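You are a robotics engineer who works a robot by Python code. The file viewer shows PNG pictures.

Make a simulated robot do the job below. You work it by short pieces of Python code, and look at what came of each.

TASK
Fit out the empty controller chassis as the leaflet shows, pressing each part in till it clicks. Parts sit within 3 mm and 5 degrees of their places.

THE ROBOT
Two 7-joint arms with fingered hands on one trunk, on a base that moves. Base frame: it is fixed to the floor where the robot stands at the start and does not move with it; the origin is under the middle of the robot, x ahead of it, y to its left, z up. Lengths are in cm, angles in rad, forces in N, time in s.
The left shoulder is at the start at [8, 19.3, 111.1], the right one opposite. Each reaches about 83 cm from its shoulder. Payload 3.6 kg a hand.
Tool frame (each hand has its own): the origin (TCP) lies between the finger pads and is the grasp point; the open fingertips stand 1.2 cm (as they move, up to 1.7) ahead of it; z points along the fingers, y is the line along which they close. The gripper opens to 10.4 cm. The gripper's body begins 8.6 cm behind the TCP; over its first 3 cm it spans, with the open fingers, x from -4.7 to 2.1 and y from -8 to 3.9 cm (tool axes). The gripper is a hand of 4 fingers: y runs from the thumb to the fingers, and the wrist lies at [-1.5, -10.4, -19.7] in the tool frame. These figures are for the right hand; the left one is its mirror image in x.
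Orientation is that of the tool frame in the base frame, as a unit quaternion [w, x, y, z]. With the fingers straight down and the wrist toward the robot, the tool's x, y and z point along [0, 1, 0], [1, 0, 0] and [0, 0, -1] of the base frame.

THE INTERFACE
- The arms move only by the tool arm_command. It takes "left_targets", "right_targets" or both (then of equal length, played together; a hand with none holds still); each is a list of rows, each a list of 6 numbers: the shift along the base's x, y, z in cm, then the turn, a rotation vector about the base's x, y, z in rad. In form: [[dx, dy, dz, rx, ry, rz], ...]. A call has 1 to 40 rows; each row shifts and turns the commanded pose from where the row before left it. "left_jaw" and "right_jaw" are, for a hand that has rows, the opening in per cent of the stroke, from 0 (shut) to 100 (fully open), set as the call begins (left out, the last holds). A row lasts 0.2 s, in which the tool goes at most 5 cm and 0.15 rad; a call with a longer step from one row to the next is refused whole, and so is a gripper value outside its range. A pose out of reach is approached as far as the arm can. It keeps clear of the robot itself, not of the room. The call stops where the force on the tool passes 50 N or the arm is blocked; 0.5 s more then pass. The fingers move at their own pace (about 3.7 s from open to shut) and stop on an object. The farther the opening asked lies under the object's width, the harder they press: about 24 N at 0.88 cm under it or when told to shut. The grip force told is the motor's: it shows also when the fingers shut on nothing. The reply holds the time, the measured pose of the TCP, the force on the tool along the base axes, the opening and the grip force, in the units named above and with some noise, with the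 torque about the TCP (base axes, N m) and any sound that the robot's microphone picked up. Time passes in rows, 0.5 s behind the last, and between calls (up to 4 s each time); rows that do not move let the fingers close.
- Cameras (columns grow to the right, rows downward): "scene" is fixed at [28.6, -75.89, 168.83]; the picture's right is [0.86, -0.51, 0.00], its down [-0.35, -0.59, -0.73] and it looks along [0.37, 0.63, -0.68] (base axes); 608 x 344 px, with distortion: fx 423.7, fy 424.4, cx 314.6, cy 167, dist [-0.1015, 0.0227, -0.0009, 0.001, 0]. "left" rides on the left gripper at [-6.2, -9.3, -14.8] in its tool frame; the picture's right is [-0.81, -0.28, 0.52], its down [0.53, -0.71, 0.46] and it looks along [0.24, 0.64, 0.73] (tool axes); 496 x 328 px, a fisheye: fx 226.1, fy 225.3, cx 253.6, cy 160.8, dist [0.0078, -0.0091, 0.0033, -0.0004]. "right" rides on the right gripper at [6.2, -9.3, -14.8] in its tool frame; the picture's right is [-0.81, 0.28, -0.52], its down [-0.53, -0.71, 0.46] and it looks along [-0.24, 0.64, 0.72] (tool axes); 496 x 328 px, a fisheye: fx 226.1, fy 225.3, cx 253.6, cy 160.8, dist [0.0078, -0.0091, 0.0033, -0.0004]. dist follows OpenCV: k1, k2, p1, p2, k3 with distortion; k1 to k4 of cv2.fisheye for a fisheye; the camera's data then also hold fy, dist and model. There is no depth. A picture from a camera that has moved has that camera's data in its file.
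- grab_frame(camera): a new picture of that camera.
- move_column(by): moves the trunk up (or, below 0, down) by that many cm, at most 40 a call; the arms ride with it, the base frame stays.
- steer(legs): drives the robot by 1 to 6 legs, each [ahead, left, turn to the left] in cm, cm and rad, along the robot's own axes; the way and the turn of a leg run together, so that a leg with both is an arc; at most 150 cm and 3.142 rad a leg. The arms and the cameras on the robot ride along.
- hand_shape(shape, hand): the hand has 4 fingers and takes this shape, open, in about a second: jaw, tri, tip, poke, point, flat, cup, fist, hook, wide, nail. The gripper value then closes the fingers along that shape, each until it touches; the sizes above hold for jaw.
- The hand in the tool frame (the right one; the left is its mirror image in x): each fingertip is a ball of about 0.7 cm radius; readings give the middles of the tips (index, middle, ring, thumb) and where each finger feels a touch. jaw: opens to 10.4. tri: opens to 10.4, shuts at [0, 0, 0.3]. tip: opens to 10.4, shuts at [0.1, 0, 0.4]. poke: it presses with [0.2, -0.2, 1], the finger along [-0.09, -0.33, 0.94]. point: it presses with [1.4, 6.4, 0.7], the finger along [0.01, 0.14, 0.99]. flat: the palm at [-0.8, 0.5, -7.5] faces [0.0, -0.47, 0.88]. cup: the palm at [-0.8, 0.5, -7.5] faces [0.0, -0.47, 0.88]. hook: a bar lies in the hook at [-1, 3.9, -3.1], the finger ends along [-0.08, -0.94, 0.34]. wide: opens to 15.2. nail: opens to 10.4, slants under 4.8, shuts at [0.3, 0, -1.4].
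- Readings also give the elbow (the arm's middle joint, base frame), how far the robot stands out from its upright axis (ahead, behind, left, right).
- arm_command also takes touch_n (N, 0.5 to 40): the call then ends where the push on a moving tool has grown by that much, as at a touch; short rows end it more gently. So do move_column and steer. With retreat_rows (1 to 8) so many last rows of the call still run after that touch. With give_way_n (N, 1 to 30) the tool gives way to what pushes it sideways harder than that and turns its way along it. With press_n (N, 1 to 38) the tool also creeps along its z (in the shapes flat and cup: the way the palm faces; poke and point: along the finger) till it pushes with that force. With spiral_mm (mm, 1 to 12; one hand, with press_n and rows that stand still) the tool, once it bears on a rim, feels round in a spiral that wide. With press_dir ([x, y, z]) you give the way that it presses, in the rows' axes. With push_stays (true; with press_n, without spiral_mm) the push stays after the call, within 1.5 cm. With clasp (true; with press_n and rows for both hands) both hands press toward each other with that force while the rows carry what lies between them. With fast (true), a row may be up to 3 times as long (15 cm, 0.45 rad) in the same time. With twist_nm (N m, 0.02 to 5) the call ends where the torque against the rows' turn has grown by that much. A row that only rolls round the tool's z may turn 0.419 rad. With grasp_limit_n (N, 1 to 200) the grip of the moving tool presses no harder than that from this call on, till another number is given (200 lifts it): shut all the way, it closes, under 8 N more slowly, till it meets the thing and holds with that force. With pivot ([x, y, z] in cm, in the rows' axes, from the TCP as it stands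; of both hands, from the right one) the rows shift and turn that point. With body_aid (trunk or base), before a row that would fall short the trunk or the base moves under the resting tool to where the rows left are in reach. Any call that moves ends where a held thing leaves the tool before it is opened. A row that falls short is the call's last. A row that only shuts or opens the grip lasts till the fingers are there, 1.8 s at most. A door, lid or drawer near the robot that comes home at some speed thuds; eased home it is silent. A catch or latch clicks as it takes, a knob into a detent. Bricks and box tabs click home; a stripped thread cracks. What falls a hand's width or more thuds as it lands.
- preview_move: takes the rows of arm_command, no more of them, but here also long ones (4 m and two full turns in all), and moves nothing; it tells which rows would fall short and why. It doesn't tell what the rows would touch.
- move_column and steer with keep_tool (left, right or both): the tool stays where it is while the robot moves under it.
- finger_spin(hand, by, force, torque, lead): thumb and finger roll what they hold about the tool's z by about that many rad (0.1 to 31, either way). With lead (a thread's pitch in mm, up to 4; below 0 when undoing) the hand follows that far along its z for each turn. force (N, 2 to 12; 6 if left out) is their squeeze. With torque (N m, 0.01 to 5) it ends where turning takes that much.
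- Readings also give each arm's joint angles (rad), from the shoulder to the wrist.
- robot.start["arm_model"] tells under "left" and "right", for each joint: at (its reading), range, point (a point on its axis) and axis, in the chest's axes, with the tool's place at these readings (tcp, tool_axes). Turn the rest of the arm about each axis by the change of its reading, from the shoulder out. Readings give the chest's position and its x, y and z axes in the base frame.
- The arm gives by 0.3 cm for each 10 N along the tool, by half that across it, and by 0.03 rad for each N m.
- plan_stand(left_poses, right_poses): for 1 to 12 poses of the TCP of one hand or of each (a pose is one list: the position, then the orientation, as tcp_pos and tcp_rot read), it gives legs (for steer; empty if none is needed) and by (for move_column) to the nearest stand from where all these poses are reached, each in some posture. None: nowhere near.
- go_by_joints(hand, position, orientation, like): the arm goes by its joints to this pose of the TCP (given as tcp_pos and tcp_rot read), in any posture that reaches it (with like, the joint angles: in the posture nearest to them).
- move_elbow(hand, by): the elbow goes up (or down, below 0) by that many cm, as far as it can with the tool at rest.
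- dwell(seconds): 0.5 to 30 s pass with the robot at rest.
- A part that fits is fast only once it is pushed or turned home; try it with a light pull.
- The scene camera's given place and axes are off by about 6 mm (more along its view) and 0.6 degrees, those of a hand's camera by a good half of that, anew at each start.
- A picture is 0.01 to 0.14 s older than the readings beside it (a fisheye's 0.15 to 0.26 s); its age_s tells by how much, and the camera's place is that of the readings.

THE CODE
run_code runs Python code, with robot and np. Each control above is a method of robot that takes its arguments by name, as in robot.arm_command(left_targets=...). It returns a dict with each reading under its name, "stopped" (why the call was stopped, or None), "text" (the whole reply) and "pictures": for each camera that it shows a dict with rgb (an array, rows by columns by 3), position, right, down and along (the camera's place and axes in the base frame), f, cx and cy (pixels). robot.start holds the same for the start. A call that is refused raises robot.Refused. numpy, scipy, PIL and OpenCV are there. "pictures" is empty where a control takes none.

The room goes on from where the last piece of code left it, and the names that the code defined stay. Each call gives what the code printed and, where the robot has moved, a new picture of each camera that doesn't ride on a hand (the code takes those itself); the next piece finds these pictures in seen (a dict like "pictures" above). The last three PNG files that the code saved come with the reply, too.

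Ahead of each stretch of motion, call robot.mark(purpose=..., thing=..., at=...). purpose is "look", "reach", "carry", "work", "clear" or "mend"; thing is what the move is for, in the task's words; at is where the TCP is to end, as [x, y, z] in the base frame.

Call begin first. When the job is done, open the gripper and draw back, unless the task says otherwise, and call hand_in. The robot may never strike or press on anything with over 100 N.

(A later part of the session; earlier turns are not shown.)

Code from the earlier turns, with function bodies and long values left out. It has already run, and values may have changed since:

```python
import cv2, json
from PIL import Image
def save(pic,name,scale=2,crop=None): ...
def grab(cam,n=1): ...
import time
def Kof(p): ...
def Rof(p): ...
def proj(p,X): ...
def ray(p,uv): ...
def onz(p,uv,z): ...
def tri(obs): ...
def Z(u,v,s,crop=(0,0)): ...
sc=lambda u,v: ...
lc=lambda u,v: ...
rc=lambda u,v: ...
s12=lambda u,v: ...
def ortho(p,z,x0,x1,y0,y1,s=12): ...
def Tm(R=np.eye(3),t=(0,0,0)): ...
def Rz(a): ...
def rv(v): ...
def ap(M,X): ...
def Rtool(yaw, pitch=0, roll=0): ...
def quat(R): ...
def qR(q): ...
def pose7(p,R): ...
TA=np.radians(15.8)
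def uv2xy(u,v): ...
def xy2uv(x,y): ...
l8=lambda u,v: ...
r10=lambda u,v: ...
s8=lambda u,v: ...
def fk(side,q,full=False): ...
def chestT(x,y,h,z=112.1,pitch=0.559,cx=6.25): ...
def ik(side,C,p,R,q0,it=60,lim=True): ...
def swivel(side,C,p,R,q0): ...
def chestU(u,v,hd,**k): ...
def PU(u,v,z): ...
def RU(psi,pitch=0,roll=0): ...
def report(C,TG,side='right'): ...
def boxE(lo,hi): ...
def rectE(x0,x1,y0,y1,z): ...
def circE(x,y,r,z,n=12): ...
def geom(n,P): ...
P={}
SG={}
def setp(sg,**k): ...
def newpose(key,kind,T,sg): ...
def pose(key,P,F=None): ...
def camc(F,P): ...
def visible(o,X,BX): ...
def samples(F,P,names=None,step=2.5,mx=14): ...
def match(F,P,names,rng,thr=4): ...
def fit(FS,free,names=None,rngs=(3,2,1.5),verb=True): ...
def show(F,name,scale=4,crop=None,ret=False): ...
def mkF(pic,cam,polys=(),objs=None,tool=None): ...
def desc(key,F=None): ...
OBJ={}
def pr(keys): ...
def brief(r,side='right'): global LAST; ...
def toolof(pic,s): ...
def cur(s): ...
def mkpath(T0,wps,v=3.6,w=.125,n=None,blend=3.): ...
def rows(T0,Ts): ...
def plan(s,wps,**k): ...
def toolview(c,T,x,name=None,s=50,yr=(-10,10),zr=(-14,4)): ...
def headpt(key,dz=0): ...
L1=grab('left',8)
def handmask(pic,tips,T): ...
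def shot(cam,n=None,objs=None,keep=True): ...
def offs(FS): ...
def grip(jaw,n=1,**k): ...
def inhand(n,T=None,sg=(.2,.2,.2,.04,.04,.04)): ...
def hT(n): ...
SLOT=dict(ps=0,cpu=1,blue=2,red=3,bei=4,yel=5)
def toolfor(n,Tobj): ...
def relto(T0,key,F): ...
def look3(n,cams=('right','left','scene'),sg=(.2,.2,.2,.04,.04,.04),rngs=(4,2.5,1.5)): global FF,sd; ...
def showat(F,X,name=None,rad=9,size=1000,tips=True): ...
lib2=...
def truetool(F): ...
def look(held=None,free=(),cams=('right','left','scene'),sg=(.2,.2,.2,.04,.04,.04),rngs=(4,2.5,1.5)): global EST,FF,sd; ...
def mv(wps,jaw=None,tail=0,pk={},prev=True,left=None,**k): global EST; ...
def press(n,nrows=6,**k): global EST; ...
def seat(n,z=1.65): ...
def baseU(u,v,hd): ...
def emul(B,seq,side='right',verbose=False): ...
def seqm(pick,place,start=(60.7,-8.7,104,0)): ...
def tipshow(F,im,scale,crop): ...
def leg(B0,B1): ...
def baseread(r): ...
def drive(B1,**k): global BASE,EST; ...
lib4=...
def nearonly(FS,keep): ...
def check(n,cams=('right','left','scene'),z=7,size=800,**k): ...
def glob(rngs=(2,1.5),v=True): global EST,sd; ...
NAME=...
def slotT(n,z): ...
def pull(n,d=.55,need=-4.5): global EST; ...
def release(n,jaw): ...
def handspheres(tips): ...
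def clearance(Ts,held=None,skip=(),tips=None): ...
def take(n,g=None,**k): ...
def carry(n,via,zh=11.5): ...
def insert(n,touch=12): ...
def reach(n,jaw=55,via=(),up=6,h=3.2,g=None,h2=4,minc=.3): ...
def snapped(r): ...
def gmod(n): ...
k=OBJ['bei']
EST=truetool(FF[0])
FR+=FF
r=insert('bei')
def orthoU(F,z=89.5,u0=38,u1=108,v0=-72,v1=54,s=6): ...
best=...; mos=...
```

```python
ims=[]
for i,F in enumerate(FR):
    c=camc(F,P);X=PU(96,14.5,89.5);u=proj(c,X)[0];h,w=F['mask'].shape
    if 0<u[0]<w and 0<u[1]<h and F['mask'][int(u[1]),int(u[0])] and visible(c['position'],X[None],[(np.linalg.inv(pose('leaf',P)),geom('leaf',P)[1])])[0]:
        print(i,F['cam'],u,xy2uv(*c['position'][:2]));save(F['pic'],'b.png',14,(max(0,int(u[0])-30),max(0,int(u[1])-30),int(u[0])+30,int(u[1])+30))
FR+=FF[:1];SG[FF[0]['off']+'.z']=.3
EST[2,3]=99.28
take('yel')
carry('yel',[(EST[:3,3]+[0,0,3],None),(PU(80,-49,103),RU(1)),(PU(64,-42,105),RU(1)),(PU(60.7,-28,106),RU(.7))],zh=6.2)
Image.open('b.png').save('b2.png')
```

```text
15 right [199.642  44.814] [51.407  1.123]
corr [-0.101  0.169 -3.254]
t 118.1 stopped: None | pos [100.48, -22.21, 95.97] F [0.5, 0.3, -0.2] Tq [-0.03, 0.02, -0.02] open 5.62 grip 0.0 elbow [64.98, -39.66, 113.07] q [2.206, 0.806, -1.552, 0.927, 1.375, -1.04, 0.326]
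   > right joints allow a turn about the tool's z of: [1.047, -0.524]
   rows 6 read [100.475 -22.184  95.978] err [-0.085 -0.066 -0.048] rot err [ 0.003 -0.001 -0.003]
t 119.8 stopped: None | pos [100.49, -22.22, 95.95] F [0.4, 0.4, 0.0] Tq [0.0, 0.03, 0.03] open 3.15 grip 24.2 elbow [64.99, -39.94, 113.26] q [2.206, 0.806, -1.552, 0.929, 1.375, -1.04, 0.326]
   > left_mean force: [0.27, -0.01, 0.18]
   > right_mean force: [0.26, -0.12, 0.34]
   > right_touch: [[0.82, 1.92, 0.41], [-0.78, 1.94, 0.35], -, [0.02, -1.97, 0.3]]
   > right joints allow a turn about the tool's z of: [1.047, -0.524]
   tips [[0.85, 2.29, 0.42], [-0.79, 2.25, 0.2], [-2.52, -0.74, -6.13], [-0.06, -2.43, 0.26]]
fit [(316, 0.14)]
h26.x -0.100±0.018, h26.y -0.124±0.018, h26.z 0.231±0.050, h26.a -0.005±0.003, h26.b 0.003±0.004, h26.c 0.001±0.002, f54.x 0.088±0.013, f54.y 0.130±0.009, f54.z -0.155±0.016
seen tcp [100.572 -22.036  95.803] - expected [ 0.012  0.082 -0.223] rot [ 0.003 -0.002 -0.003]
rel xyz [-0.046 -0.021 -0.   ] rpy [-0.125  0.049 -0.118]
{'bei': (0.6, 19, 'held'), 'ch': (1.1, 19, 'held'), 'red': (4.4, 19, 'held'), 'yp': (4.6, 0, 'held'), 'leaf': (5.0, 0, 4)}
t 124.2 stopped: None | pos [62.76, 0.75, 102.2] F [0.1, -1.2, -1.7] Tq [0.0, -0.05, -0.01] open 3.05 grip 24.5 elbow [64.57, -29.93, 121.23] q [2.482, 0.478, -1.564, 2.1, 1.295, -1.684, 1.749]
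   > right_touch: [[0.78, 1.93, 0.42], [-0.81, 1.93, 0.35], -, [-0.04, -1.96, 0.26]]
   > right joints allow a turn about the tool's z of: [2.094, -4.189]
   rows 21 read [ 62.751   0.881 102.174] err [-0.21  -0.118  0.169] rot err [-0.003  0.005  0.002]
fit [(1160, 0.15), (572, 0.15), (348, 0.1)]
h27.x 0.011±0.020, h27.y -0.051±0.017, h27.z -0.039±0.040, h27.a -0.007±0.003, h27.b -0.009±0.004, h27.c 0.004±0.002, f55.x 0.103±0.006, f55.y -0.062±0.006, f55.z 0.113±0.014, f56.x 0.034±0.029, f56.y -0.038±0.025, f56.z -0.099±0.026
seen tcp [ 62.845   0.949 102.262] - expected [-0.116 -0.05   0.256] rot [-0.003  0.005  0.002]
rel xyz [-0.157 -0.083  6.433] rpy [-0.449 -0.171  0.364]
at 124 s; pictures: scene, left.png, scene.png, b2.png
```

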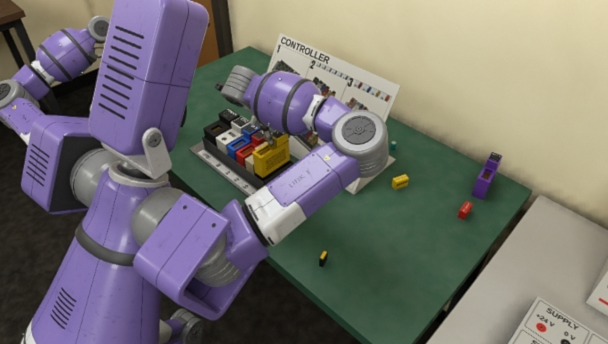

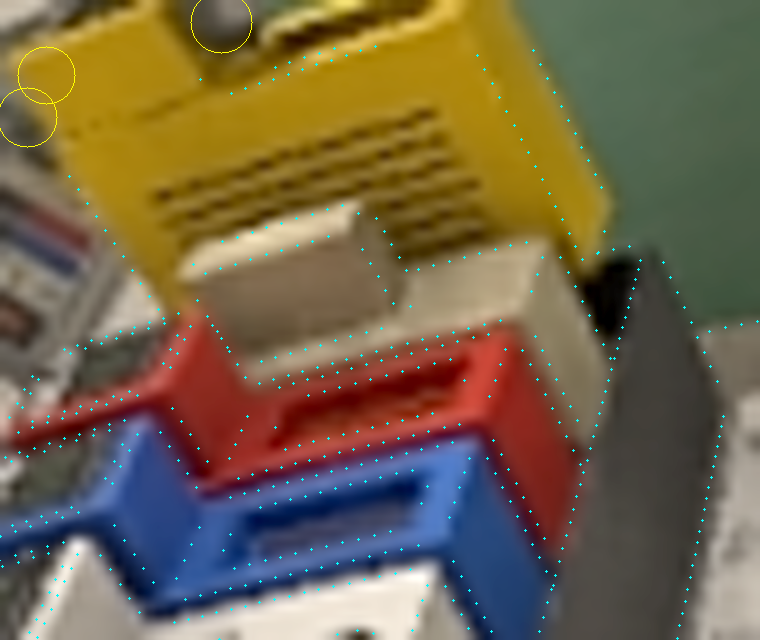

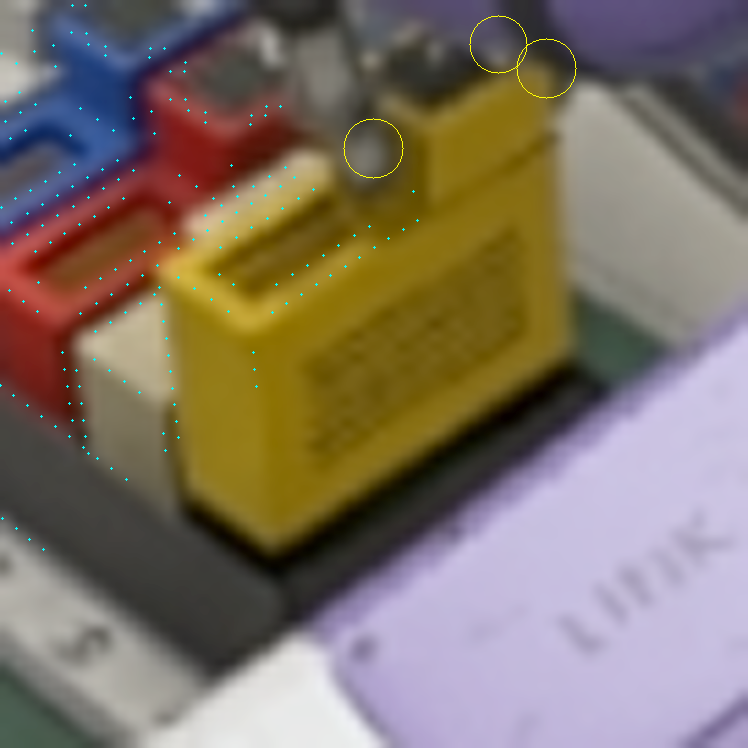

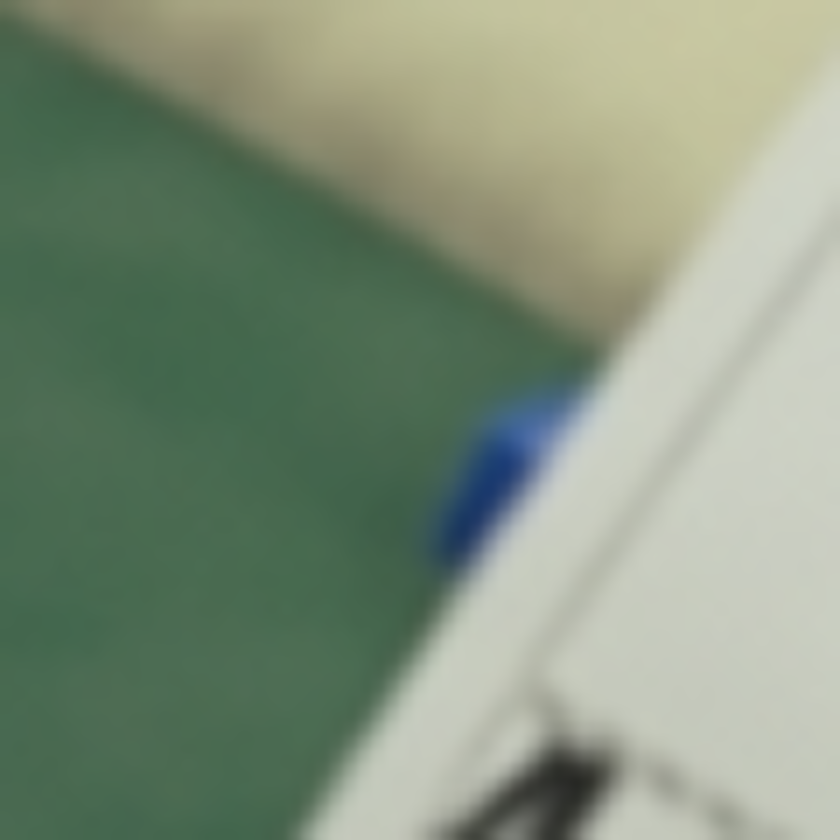

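```python
FR+=FF[:2];SG[FF[0]['off']+'.z']=.2
r=insert('yel');assert snapped(r)
assert pull('yel',.38,-3.5)
release('yel',55);seat('yel',1.6)
E_=EST.copy()
c=camc(FR[15],P);b14=lambda u,v:Z(u,v,14,(169,14))
for uvp,z in[((482,432),90.7),((535,452),90.7),((560,385),90.7),((428,552),88)]:print(xy2uv(*onz(c,[b14(*uvp)],z)[0][:2]))
t=time.time();glob();EST=E_;print(time.time()-t)
for n in SLOT:print(n,relto(slotT(n,0),n+'S',FF[0])[1])
for n in('op','yp','rp','bat','card','pur'):print(n,desc(n))
```

```text
t 127.5 stopped: stopped in row 14 (right hand): the force on the tool changed by as much as was asked; the commanded pose now lies on the row's line, as far along as the tool got | pos [63.16, 0.97, 97.47] F [0.5, -0.4, 2.0] Tq [0.03, -0.03, 0.02] open 3.07 grip 24.4 elbow [65.58, -29.95, 119.17] q [2.414, 0.475, -1.648, 2.136, 1.187, -1.641, 1.819]
   > right_touch: [[0.84, 1.84, 0.43], [-0.83, 1.87, 0.33], -, [0.02, -1.99, 0.25]]
   > right joints allow a turn about the tool's z of: [2.094, -4.363]
   > heard: snap
   > stopped in row 14 (right hand): the force on the tool changed by as much as was asked; the commanded pose now lies on the row's line, as far along as the tool got
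   rows 15 read [63.117  0.996 97.502] err [ 0.1   -0.007  1.181] rot err [-0.005 -0.006 -0.003]
fit [(1192, 0.22), (569, 0.14), (296, 0.09)]
h28.x 0.020±0.042, h28.y 0.020±0.058, h28.z 0.121±0.043, h28.a 0.001±0.008, h28.b -0.009±0.006, h28.c 0.001±0.004, f57.x -0.008±0.004, f57.y 0.019±0.004, f57.z -0.145±0.009, f58.x 0.046±0.031, f58.y 0.011±0.026, f58.z -0.140±0.027
seen tcp [63.067  1.041 97.389] - expected [-0.051  0.045 -0.113] rot [-0. -0. -0.]
rel xyz [0.112 0.001 1.677] rpy [-0.314 -0.785 -0.116]
t 128.3 stopped: None | pos [63.0, 0.99, 97.63] F [0.5, 0.1, -5.9] Tq [0.06, -0.07, -0.02] open 3.02 grip 24.3 elbow [65.58, -29.95, 119.17] q [2.414, 0.475, -1.646, 2.136, 1.19, -1.642, 1.817]
   > left_mean force: [-0.05, -0.02, 0.03]
   > right_mean force: [-0.39, 0.17, -6.68]
   > right_touch: [[0.83, 1.91, 0.43], [-0.72, 1.88, 0.32], -, [0.03, -2.0, 0.3]]
   > right joints allow a turn about the tool's z of: [2.094, -4.189]
   pull: rose 0.22677633671334263 force [-0.39, 0.17, -6.68]
t 130.8 stopped: None | pos [63.0, 0.99, 97.61] F [-0.4, -0.5, 0.4] Tq [-0.01, 0.04, 0.02] open 5.72 grip 0.0 elbow [65.58, -29.95, 119.17] q [2.412, 0.475, -1.646, 2.135, 1.189, -1.641, 1.817]
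   > left_mean force: [-0.19, 0.19, -0.03]
   > right_mean force: [-0.22, -0.27, -0.26]
   > right joints allow a turn about the tool's z of: [2.094, -4.363]
   tips [[0.88, 3.48, 0.42], [-0.69, 3.54, 0.44], [-2.54, -0.78, -5.57], [-0.03, -3.68, 0.29]]
[94.95  13.524]
[95.286 12.672]
[97.554 13.417]
[95.258 13.536]
fit [(814, 0.12), (777, 0.1), (566, 0.16), (584, 0.12), (395, 0.15), (558, 0.12), (410, 0.08), (458, 0.09), (680, 0.12), (781, 0.12), (477, 0.12), (338, 0.19), (632, 0.12), (841, 0.15), (742, 0.13), (722, 0.1), (453, 0.13), (454, 0.11), (531, 0.14), (443, 0.11), (328, 0.11), (1152, 0.1), (565, 0.13)]
hi 0.116±0.005, hb 0.061±0.015, L 9.502±0.012, H 6.519±0.013, HH 8.857±0.017, HL 3.861±0.011, Wio 3.172±0.006, Wcpu 4.368±0.010, Wps 5.405±0.011, sx -2.014±0.008, sl 4.086±0.011, sw 1.888±0.007, psx -2.002±0.016, psl 2.906±0.029, psw 1.892±0.016, ksx -0.757±0.010, ksl 1.075±0.013, ksw 2.683±0.025, bsx -3.453±0.013, bsr 0.755±0.008, bH 6.417±0.018, bl 3.867±0.023, bw 1.302±0.014, bh 8.785±0.020, pl 3.919±0.022, pw 1.720±0.015, ph 2.669±0.017, ol 2.712±0.029, ow 1.741±0.025, kl 2.619±0.054, kw 0.791±0.037, kh 3.001±0.038, br 0.608±0.020, bth 2.498±0.076, lx 0.238±0.009, ly 0.240±0.007
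fa -0.198±0.010, zt 87.870±0.061, p0 -8.359±0.013, p1 7.037±0.037, pW 16.920±0.014, pz 0.470±0.025, wa 5.257±0.009, wb 13.367±0.013, wz 5.107±0.022, g0 -0.392±0.022, g1 4.093±0.028, gw 0.788±0.009, gz 1.509±0.030, s0 10.110±0.019, s1 4.614±0.015, s2 0.217±0.012, s3 -3.597±0.030, s4 -7.374±0.014, s5 -11.183±0.014, d0 7.119±0.015, d1 2.108±0.013, d2 -1.698±0.014, d3 -5.506±0.014, d4 -9.298±0.013
scene.x -0.311±0.098, scene.y 0.383±0.114, scene.z 0.577±0.090, scene.a -0.008±0.001, scene.b 0.000±0.001, scene.c 0.015±0.001, left.x 0.292±0.053, left.y 0.520±0.048, left.z 0.206±0.060, left.a -0.004±0.001, left.b -0.004±0.001, left.c 0.005±0.001, right.x -0.031±0.043, right.y 0.037±0.041, right.z -0.238±0.048, right.a 0.001±0.000, right.b -0.002±0.000, right.c 0.001±0.001
f1.x -0.047±0.022, f1.y -0.080±0.018, f1.z 0.040±0.026, f2.x 0.047±0.044, f2.y -0.021±0.050, f2.z 0.102±0.046, f3.x 0.037±0.024, f3.y -0.100±0.020, f3.z -0.005±0.027, f4.x -0.038±0.027, f4.y 0.105±0.025, f4.z -0.108±0.033, f18.x -0.029±0.027, f18.y -0.115±0.025, f18.z -0.698±0.033, f22.x 0.013±0.036, f22.y 0.087±0.035, f22.z -0.105±0.027, f25.x -0.053±0.049, f25.y -0.080±0.048, f25.z 0.118±0.035, f26.x -0.011±0.039, f26.y -0.070±0.037, f26.z -0.059±0.040, f29.x -0.038±0.043, f29.y 0.126±0.043, f29.z 0.050±0.028, f36.x 0.235±0.030, f36.y -0.078±0.031, f36.z -0.095±0.028, f41.x 0.069±0.028, f41.y -0.088±0.027, f41.z -0.108±0.032, f42.x -0.023±0.038, f42.y -0.029±0.036, f42.z -0.030±0.037, f48.x 0.002±0.050, f48.y -0.024±0.050, f48.z -0.000±0.035, f49.x -0.006±0.038, f49.y -0.056±0.036, f49.z -0.051±0.037, f52.x 0.155±0.034, f52.y -0.036±0.033, f52.z 0.266±0.039, f55.x 0.075±0.025, f55.y -0.076±0.023, f55.z 0.103±0.032, f56.x 0.007±0.038, f56.y -0.050±0.036, f56.z -0.060±0.036
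xyz [57.051 10.828 87.87 ] uv [57.844 -5.115] rpy [ 0.     0.    16.406]
157.50977325439453
ps rel xyz [-0.017 -0.025  1.616] rpy [-0.189  0.286  0.422]
cpu rel xyz [0.076 0.031 1.631] rpy [ 0.284 -0.555  0.623]
blue rel xyz [0.035 0.01  1.622] rpy [ 0.062 -0.176  0.511]
red rel xyz [0.103 0.043 1.672] rpy [ 0.258 -0.829  0.322]
bei rel xyz [0.027 0.042 1.681] rpy [ 0.108  0.029 -0.093]
yel rel xyz [-0.04   0.008  1.6  ] rpy [0. 0. 0.]
op xyz [ 67.077 -10.657  87.87 ] uv [ 61.641 -28.518] rpy [0.    0.    3.733]
yp xyz [ 89.156 -17.473  87.87 ] uv [ 81.031 -41.088] rpy [ 0.     0.    -4.865]
rp xyz [ 97.036 -33.816  87.87 ] uv [ 84.162 -58.959] rpy [ 0.     0.    20.795]
bat xyz [96.949 -4.416 87.87 ] uv [ 92.084 -30.647] rpy [0. 0. 0.]
card xyz [ 58.593 -28.558  87.87 ] uv [ 48.604 -43.433] rpy [ 0.     0.    31.982]
pur xyz [108.536 -29.389  87.87 ] uv [ 96.433 -57.83 ] rpy [ 0.     0.    25.014]
at 131 s; pictures: scene, right.png, left.png, scene.png
```

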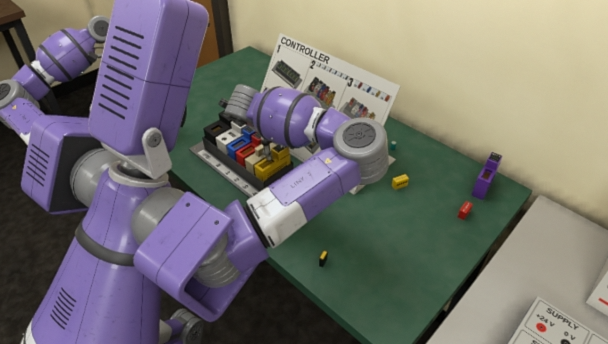

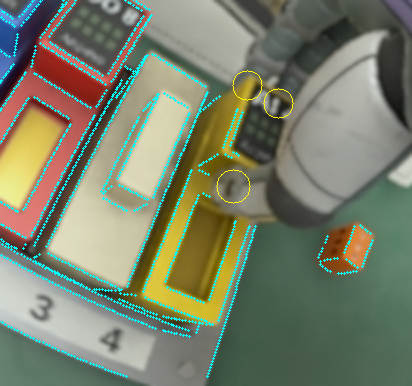

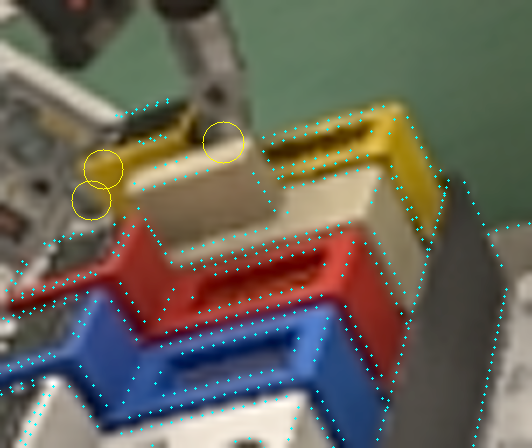

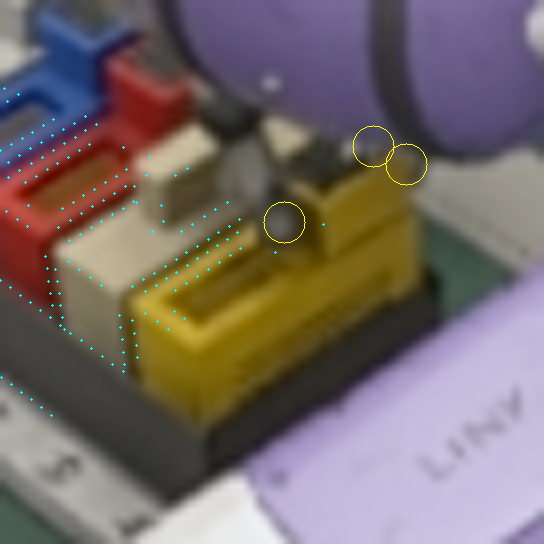

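```python
r=mv([(EST[:3,3]+[0,0,5],None)],pk=dict(v=2.5))
robot.mark(purpose='reach',thing='orange plug',at=[67.1,-10.7,90.2])
r=brief(robot.hand_shape(shape='tip',hand='right'));print(r['right_fingertips'])
def wallview(F,n,axis,val,ctr,s=110):
    c=camc(F,P);T=pose(F['objs'][n],P,F);a=np.arange(-1.8,1.8,1/s)+ctr;zs=P['H']-np.arange(-.6,2.6,1/s);Zz,A=np.meshgrid(zs,a,indexing='ij');V=np.full(A.size,val)
    X=np.c_[V,A.ravel(),Zz.ravel()] if axis=='x' else np.c_[A.ravel(),V,Zz.ravel()]
    uv=proj(c,ap(T,X)).astype(np.float32);im=cv2.remap(c['rgb'],uv[:,0].reshape(A.shape),uv[:,1].reshape(A.shape),cv2.INTER_CUBIC)
    for d in np.arange(0,2.6,.5):
        y=int((d+.6)*s);cv2.putText(im,'%.1f'%d,(2,y),0,.45,(0,255,255));im[y,::6]=(0,255,255)
    return im
print([(i,F['cam']) for i,F in enumerate(FR)])
v=[wallview(FR[3],'red','x',P['sx']+P['sl']/2,0),wallview(FR[3],'red','y',-P['sw']/2,P['sx']),wallview(FR[13],'ps','y',-P['psw']/2,P['psx']),wallview(FR[17],'blue','y',P['sw']/2,P['sx'])]
w=[wallview(FR[10],'cpu','y',P['ksw']/2,P['ksx']),wallview(FR[9],'cpu','y',P['ksw']/2,P['ksx']),wallview(FR[10],'cpu','y',P['bsr'],P['bsx']),wallview(FR[9],'cpu','y',P['bsr'],P['bsx'])]
save(np.vstack([np.hstack(v),np.hstack(w)]),'d.png',1)
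look(free=['yel']);toolview(camc(FF[1],P),EST,.6,'t.png');save(FF[0]['pic'],'r.png',3)
```

```text
t 132.0 stopped: None | pos [63.03, 0.93, 102.84] F [0.2, 0.5, 0.4] Tq [-0.01, 0.01, -0.03] open 5.69 grip 0.1 elbow [64.68, -30.14, 121.17] q [2.487, 0.475, -1.55, 2.082, 1.306, -1.696, 1.74]
   > right joints allow a turn about the tool's z of: [2.094, -4.189]
   rows 5 read [ 63.077   0.953 102.823] err [ 0.011 -0.088  0.054] rot err [-0. -0.  0.]
t 132.9 stopped: None | pos [63.03, 0.92, 102.8] F [-0.8, 0.0, -0.5] Tq [0.0, 0.0, 0.02] open 10.3 grip 0.0 elbow [64.68, -30.14, 121.17] q [2.487, 0.475, -1.552, 2.082, 1.304, -1.696, 1.74]
[[0.11, 5.84, 0.22], [-0.85, -0.4, -4.35], [-2.54, -0.78, -5.57], [0.0, -5.97, 0.11]]
[(0, 'scene'), (1, 'left'), (2, 'right'), (3, 'right'), (4, 'left'), (5, 'right'), (6, 'right'), (7, 'right'), (8, 'scene'), (9, 'right'), (10, 'right'), (11, 'left'), (12, 'scene'), (13, 'right'), (14, 'right'), (15, 'right'), (16, 'left'), (17, 'right'), (18, 'left'), (19, 'scene'), (20, 'right'), (21, 'right'), (22, 'left')]
fit [(1161, 0.09), (590, 0.12), (373, 0.09)]
yelS.x 0.083±0.052, yelS.y 0.010±0.071, yelS.z 0.065±0.045, yelS.a 0.000±0.010, yelS.b -0.007±0.008, yelS.c -0.003±0.005, f59.x -0.126±0.005, f59.y 0.012±0.005, f59.z -0.097±0.013, f60.x -0.012±0.029, f60.y -0.032±0.024, f60.z -0.040±0.025
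seen tcp [ 63.01    0.986 102.67 ] - expected [-0.057 -0.055 -0.098] rot [-0.001 -0.     0.   ]
at 133 s; pictures: scene, d.png, t.png, r.png
```

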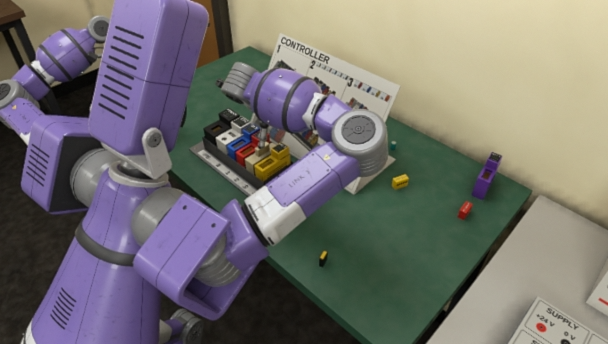

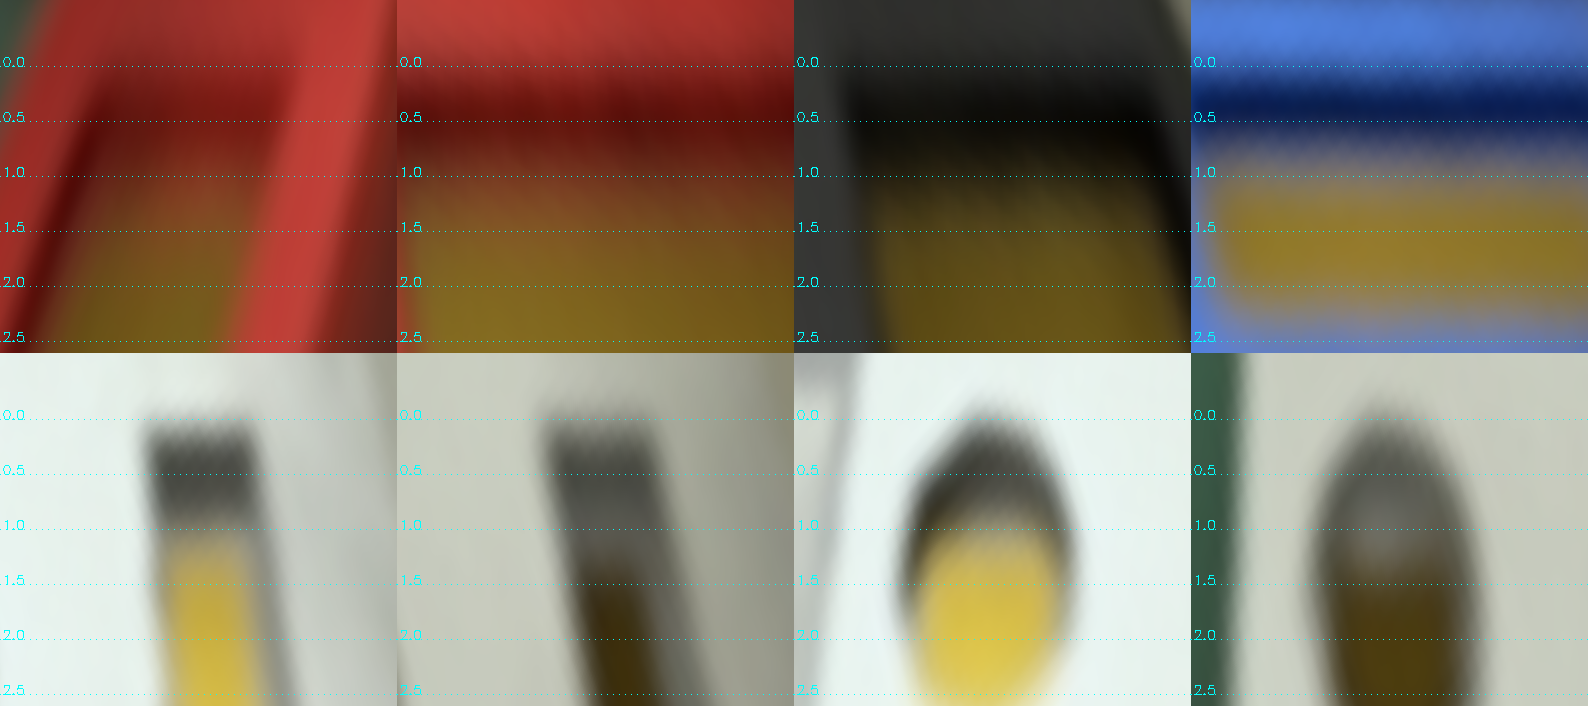

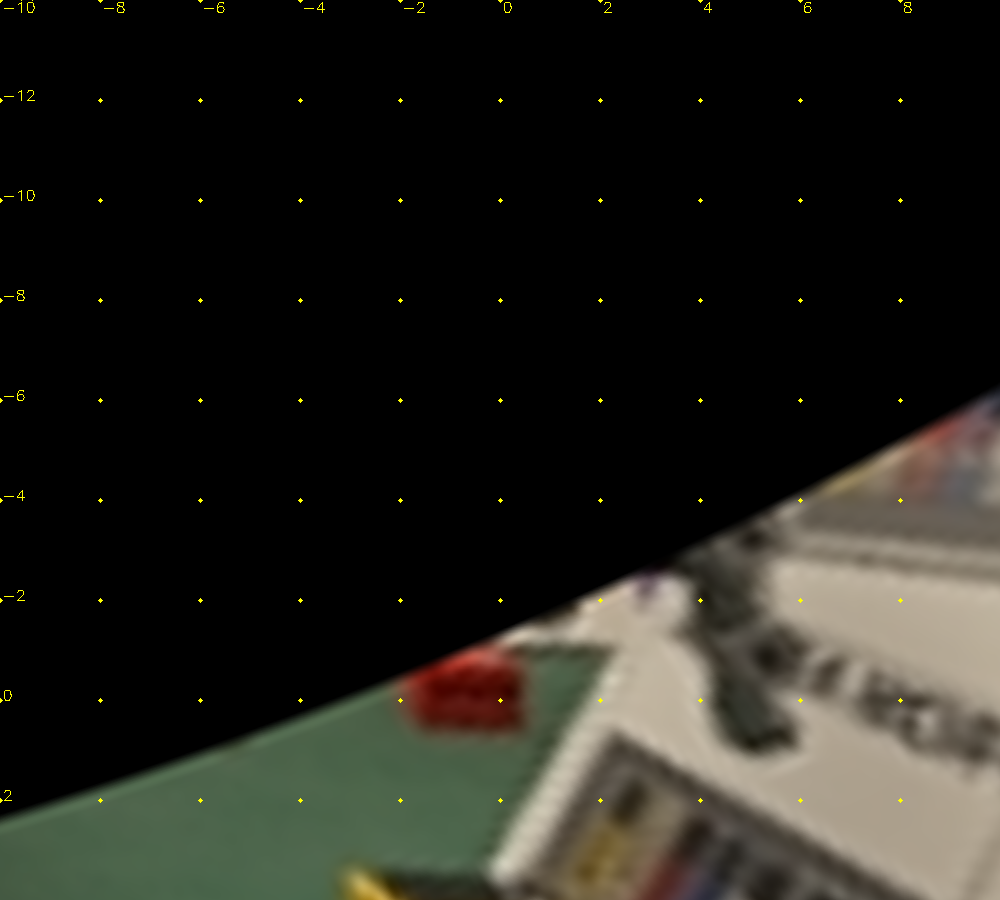

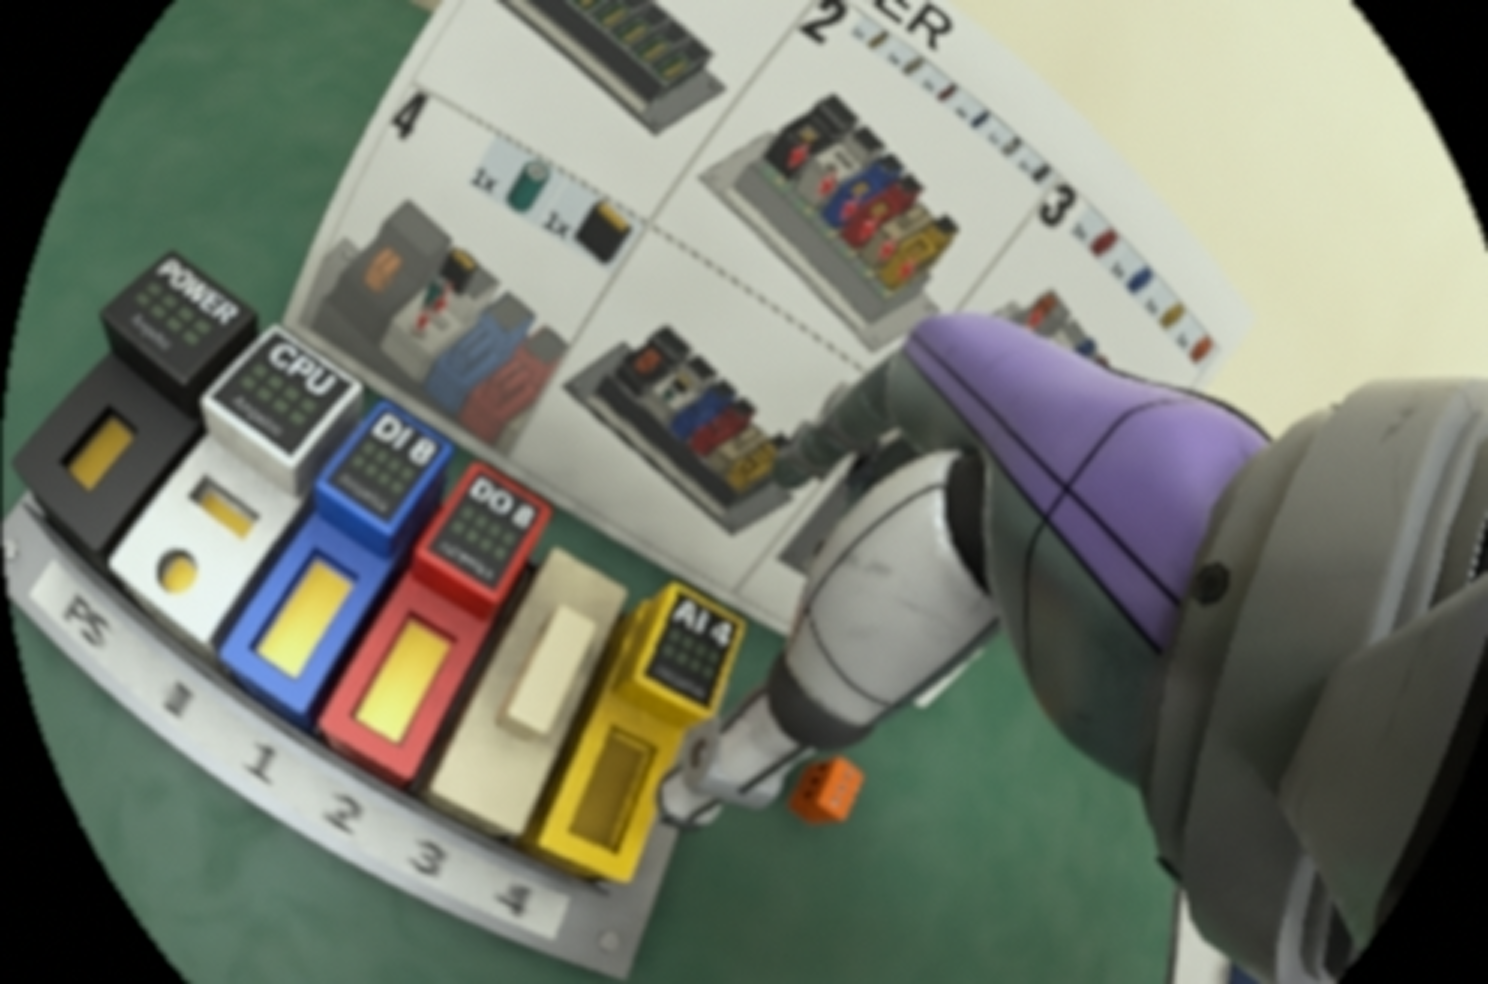

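```python
FR+=FF[:2]
def gsmall(n,x=0,roll=-8,z=None,psi=90):
    T=pose(OBJ[n],P);return ap(T,[x,0,z or P['ph']-.4]),T[:3,:3]@Rtool(psi,0,roll)
reach('op',jaw=34,g=gsmall('op'),up=.5,via=[(PU(61.5,-26,102),RU(50,0,-5))],h=2.8)
```

```text
{'ch': (3.0, 12, 21), 'yel': (3.3, 8, 21), 'op': (4.4, 12, 23), 'leaf': (6.8, 12, 25), 'bei': (7.3, 10, 21)}
t 136.3 stopped: None | pos [67.15, -10.68, 92.96] F [0.0, -0.1, -0.8] Tq [0.0, 0.02, 0.01] open 3.75 grip 0.0 elbow [60.41, -49.43, 111.61] q [2.162, 1.155, -1.55, 2.169, 1.604, -0.949, -0.216]
   > right joints allow a turn about the tool's z of: [2.618, -3.142]
   rows 16 read [ 67.068 -10.681  92.987] err [-0.009 -0.024  0.047] rot err [-0.004  0.002 -0.   ]
fit [(696, 0.17), (579, 0.13), (521, 0.1)]
op.x -0.325±0.021, op.y 0.234±0.023, op.c 0.008±0.020, f61.x 0.070±0.010, f61.y 0.086±0.023, f61.z 0.271±0.015, f62.x -0.013±0.029, f62.y -0.043±0.024, f62.z -0.037±0.025
seen tcp [ 67.056 -10.597  93.285] - expected [-0.021  0.06   0.345] rot [-0.004  0.002 -0.   ]
xyz [ 67.098 -10.691  87.87 ] uv [ 61.652 -28.556] rpy [0.    0.    4.777]
at 136 s; pictures: scene, r.png
```

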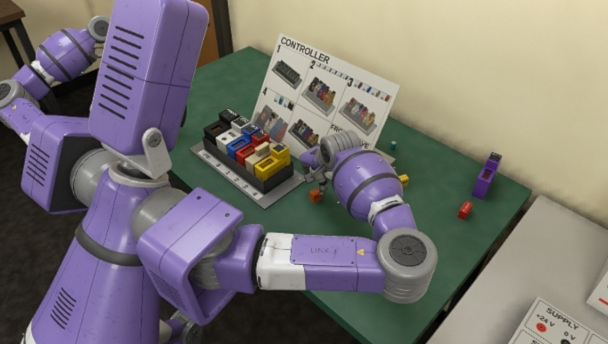

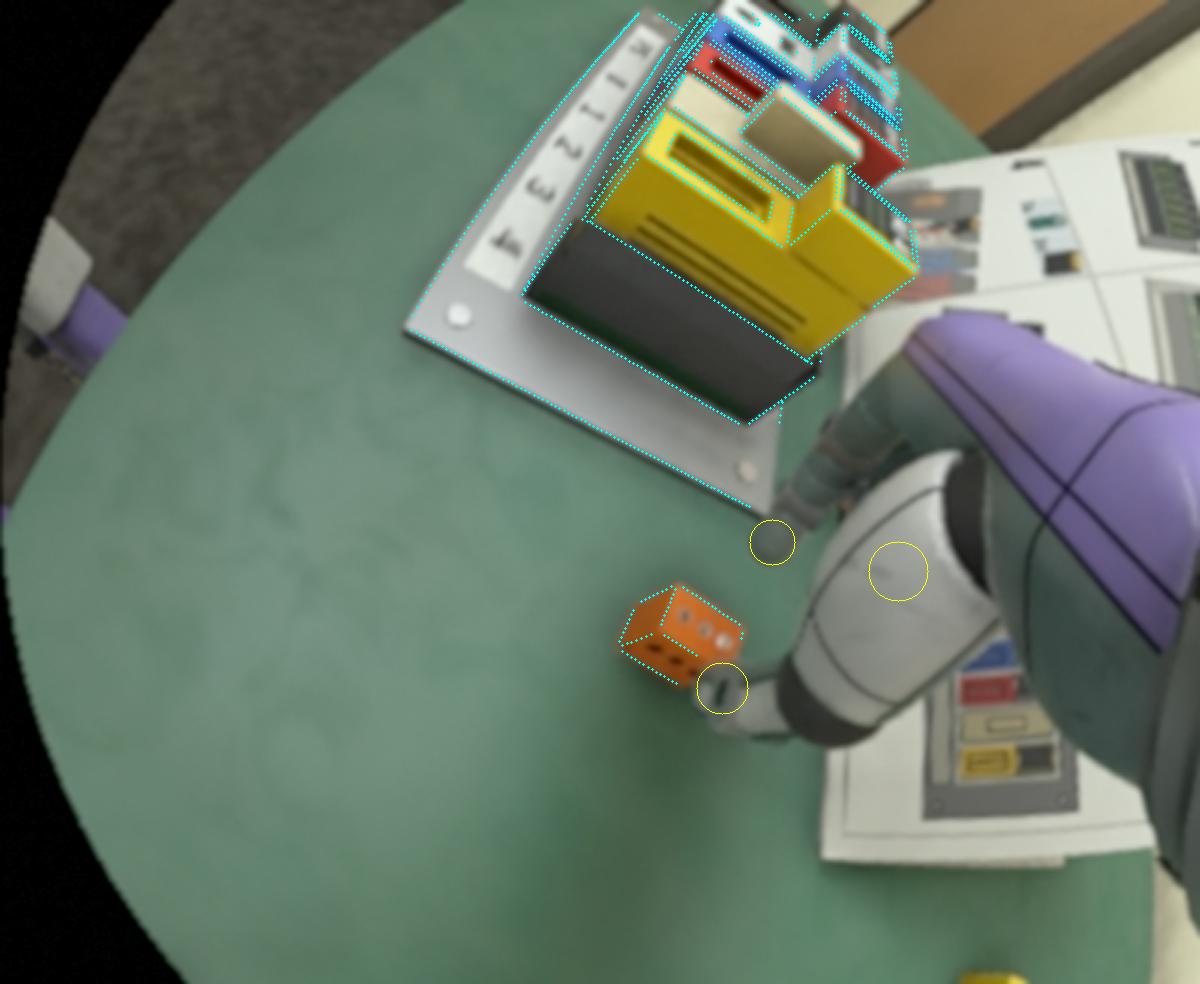

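```python
EST[2,3]=93.02
def tipshow(F,im,scale,crop):
    c=camc(F,P)
    for i,p in enumerate(F['read']['right_fingertips']):
        if p[2]<-2:continue
        X=ap(truetool(F),p);u=(proj(c,X)[0]-crop[:2]+.5)*scale;cv2.circle(im,(int(u[0]),int(u[1])),int(scale*c['f']*.7/np.linalg.norm(X-c['position'])),(255,255,0),1)
    return im
def down(n,g):
    p,R=g;print('corr',p-EST[:3,3])
    r=mv([(p+[0,0,1.6],R),(p,R)],pk=dict(v=1,blend=.5),touch_n=4,tail=1)
    assert not r['stopped']
    look(free=[n]);print('grasp point in tool',ap(np.linalg.inv(EST),p))
def pinch(n,lim=16):
    T=pose(OBJ[n],P);grip(0,grasp_limit_n=lim);inhand(n,np.linalg.inv(EST)@T)
    key=look(n,sg=(.12,.2,.08,.1,.06,.08));print(relto(T,key,FF[0])[1])
    for F in FF:showat(F,EST[:3,3]-[0,0,1],rad=5,size=700)
down('op',gsmall('op'));pinch('op')
```

```text
corr [ 0.042 -0.094 -2.88 ]
t 138.1 stopped: None | pos [67.07, -10.75, 90.2] F [0.2, -0.5, 0.9] Tq [-0.02, 0.0, 0.01] open 3.75 grip 0.1 elbow [60.24, -49.33, 110.46] q [2.096, 1.157, -1.574, 2.162, 1.555, -0.894, -0.251]
   > right joints allow a turn about the tool's z of: [2.618, -3.142]
   rows 7 read [ 67.127 -10.761  90.209] err [ 0.029 -0.071  0.069] rot err [-0.003  0.002 -0.001]
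fit [(536, 0.18), (549, 0.13), (519, 0.09)]
op.x -0.330±0.025, op.y 0.236±0.027, op.c 0.004±0.018, f63.x -0.063±0.010, f63.y 0.045±0.025, f63.z -0.069±0.013, f64.x -0.009±0.029, f64.y -0.037±0.024, f64.z -0.041±0.025
seen tcp [ 67.121 -10.728  90.148] - expected [ 0.023 -0.038  0.009] rot [-0.003  0.002 -0.001]
grasp point in tool [0.02  0.039 0.006]
t 140.2 stopped: None | pos [67.08, -10.75, 90.21] F [-0.4, -0.5, 1.0] Tq [0.04, 0.02, 0.03] open 1.35 grip 16.0 elbow [60.24, -49.33, 110.46] q [2.096, 1.157, -1.574, 2.162, 1.555, -0.894, -0.251]
   > left_mean force: [0.0, 0.03, 0.08]
   > right_mean force: [-0.27, 0.03, 0.18]
   > right_touch: [[0.09, 0.89, 0.36], -, -, [0.01, -0.93, 0.29]]
   > right joints allow a turn about the tool's z of: [2.618, -3.142]
   tips [[-0.02, 1.31, 0.44], [-0.91, -0.3, -5.26], [-2.53, -0.73, -6.18], [-0.07, -1.36, 0.2]]
fit [(529, 0.17), (553, 0.13), (520, 0.1)]
h30.x 0.003±0.040, h30.y -0.040±0.052, h30.z -0.004±0.075, h30.a -0.021±0.017, h30.b 0.039±0.019, h30.c 0.012±0.020, f65.x -0.071±0.010, f65.y 0.030±0.025, f65.z -0.146±0.013, f66.x -0.011±0.029, f66.y -0.035±0.024, f66.z -0.044±0.025
seen tcp [ 67.13  -10.742  90.086] - expected [ 0.009 -0.014 -0.063] rot [ 0. -0. -0.]
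rel xyz [ 0.012 -0.055 -0.067] rpy [-1.175  2.201  0.65 ]
at 140 s; pictures: scene, right.png, left.png, scene.png
```

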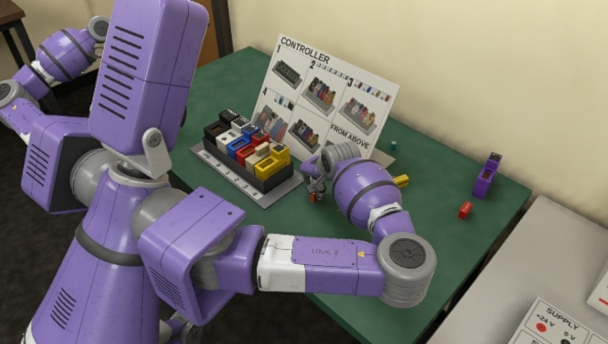

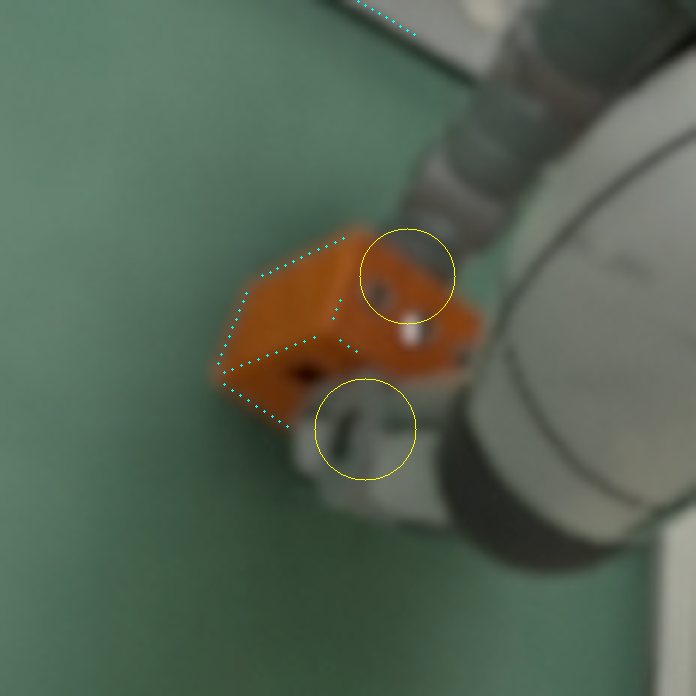

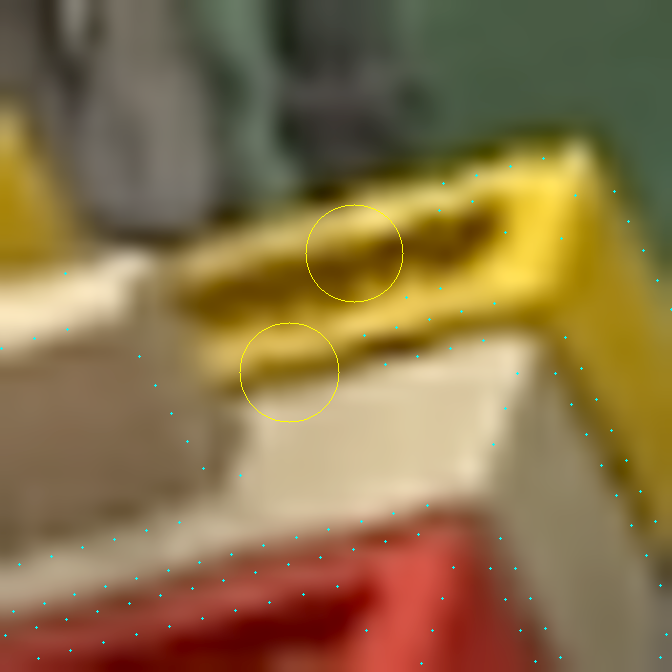

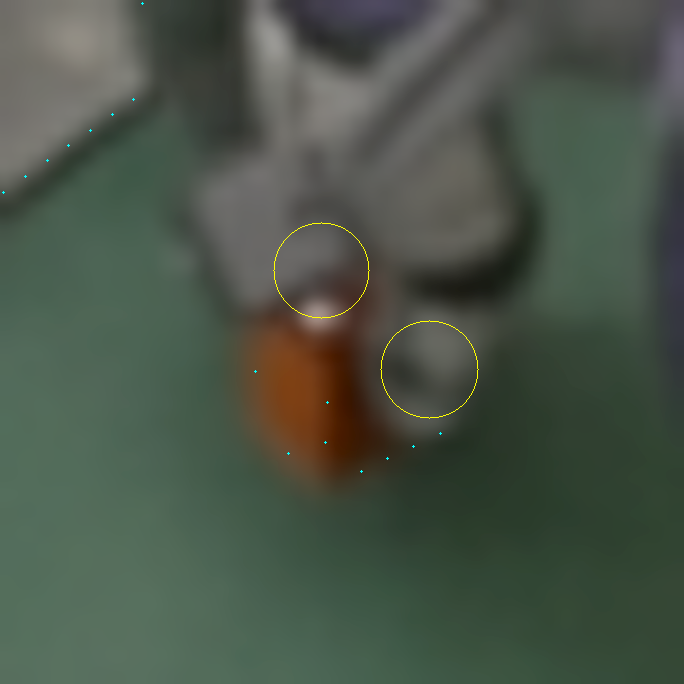

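```python
lib2=lib2.replace("ok&=F['mask'][ui[:,1],ui[:,0]]>0","ok&=F['mask2' if 'mask2' in F and NOM[F['objs'][n]][0]=='h' else 'mask'][ui[:,1],ui[:,0]]>0");exec(lib2)
lib4=lib4.replace("    if cam!='right':\n","    if cam=='right':F['mask2']=mkF(pic,cam,[polys[0]]+polys[2:],objs,T)['mask']\n    if cam!='right':\n").replace("for i in(0,1):caps+=","for i in[j for j in(0,1) if tips[j][2]>-2]:caps+=");exec(lib4)
HOST=dict(op='ps',yp='yel',rp='red',bp='blue',bat='cpu',card='cpu')
def sockT(n,z):
    x=P[dict(op='psx',bat='bsx',card='ksx').get(n,'sx')];p=ap(pose(HOST[n]+'S',P),[x,0,P['H']]);R=pose('ch',P)[:3,:3]@Rz(np.radians(.2)+SPIN.get(n,0))
    return Tm(R,p+[0,0,z])
SPIN={}
def checks(n,sg=(.06,.08,.06,.04,.04,.04),cams=('right','left','scene'),rngs=(3,2,1.5)):
    key=look(n,sg=sg,cams=cams,rngs=rngs);print(relto(sockT(n,0),key,FF[0])[1])
    for F in FF:showat(F,sockT(n,1)[:3,3],rad=5,size=750)
def carrys(n,via,zh=.5,zt=4.3):
    robot.mark(purpose='carry',thing=NAME[n],at=list(map(float,toolfor(n,sockT(n,-1))[0])))
    w=[*via,toolfor(n,sockT(n,zt+1)),toolfor(n,sockT(n,zh))];pk=dict(v=3.6,w=.125,blend=2.5)
    c=clearance(mkpath(EST,w,**pk),n);print(c);assert list(c.values())[0][0]>.2
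    r=mv(w,pk=pk,tail=2);assert not r['stopped']
    checks(n)
for a in'xyzabc':P['h30.'+a]*=.3
carrys('op',[(EST[:3,3]+[0,0,6],None),(PU(58,-25,103),RU(82,0,-8))])
```

```text
{'ps': (0.5, 16, 'held'), 'yel': (2.4, 6, 'held'), 'cpu': (2.5, 16, 'held'), 'bei': (2.6, 8, 'held'), 'red': (2.7, 9, 'held')}
t 144.2 stopped: None | pos [52.39, 19.94, 98.9] F [0.2, -0.2, -0.3] Tq [0.02, 0.03, -0.02] open 1.38 grip 16.1 elbow [62.78, -18.35, 117.45] q [2.328, 0.098, -1.56, 1.625, 1.534, -0.958, 0.14]
   > left_mean force: [0.34, 0.3, -0.1]
   > right_mean force: [0.36, -0.07, -0.07]
   > right_touch: [[0.02, 0.87, 0.42], -, -, [-0.02, -0.86, 0.19]]
   > right joints allow a turn about the tool's z of: [1.745, -1.222]
   rows 19 read [52.302 19.929 98.868] err [-0.041  0.012  0.074] rot err [0.004 0.001 0.   ]
fit [(485, 0.12), (452, 0.14), (298, 0.09)]
h31.x -0.020±0.027, h31.y -0.059±0.033, h31.z 0.050±0.042, h31.a -0.008±0.015, h31.b 0.014±0.013, h31.c 0.004±0.017, f67.x 0.061±0.008, f67.y 0.106±0.007, f67.z -0.058±0.019, f68.x -0.010±0.029, f68.y -0.029±0.026, f68.z -0.025±0.027
seen tcp [52.275 20.024 98.777] - expected [-0.068  0.107 -0.017] rot [0.004 0.001 0.   ]
rel xyz [-0.054  0.073  0.533] rpy [-0.184  0.801  0.257]
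at 144 s; pictures: scene, right.png, left.png, scene.png
```

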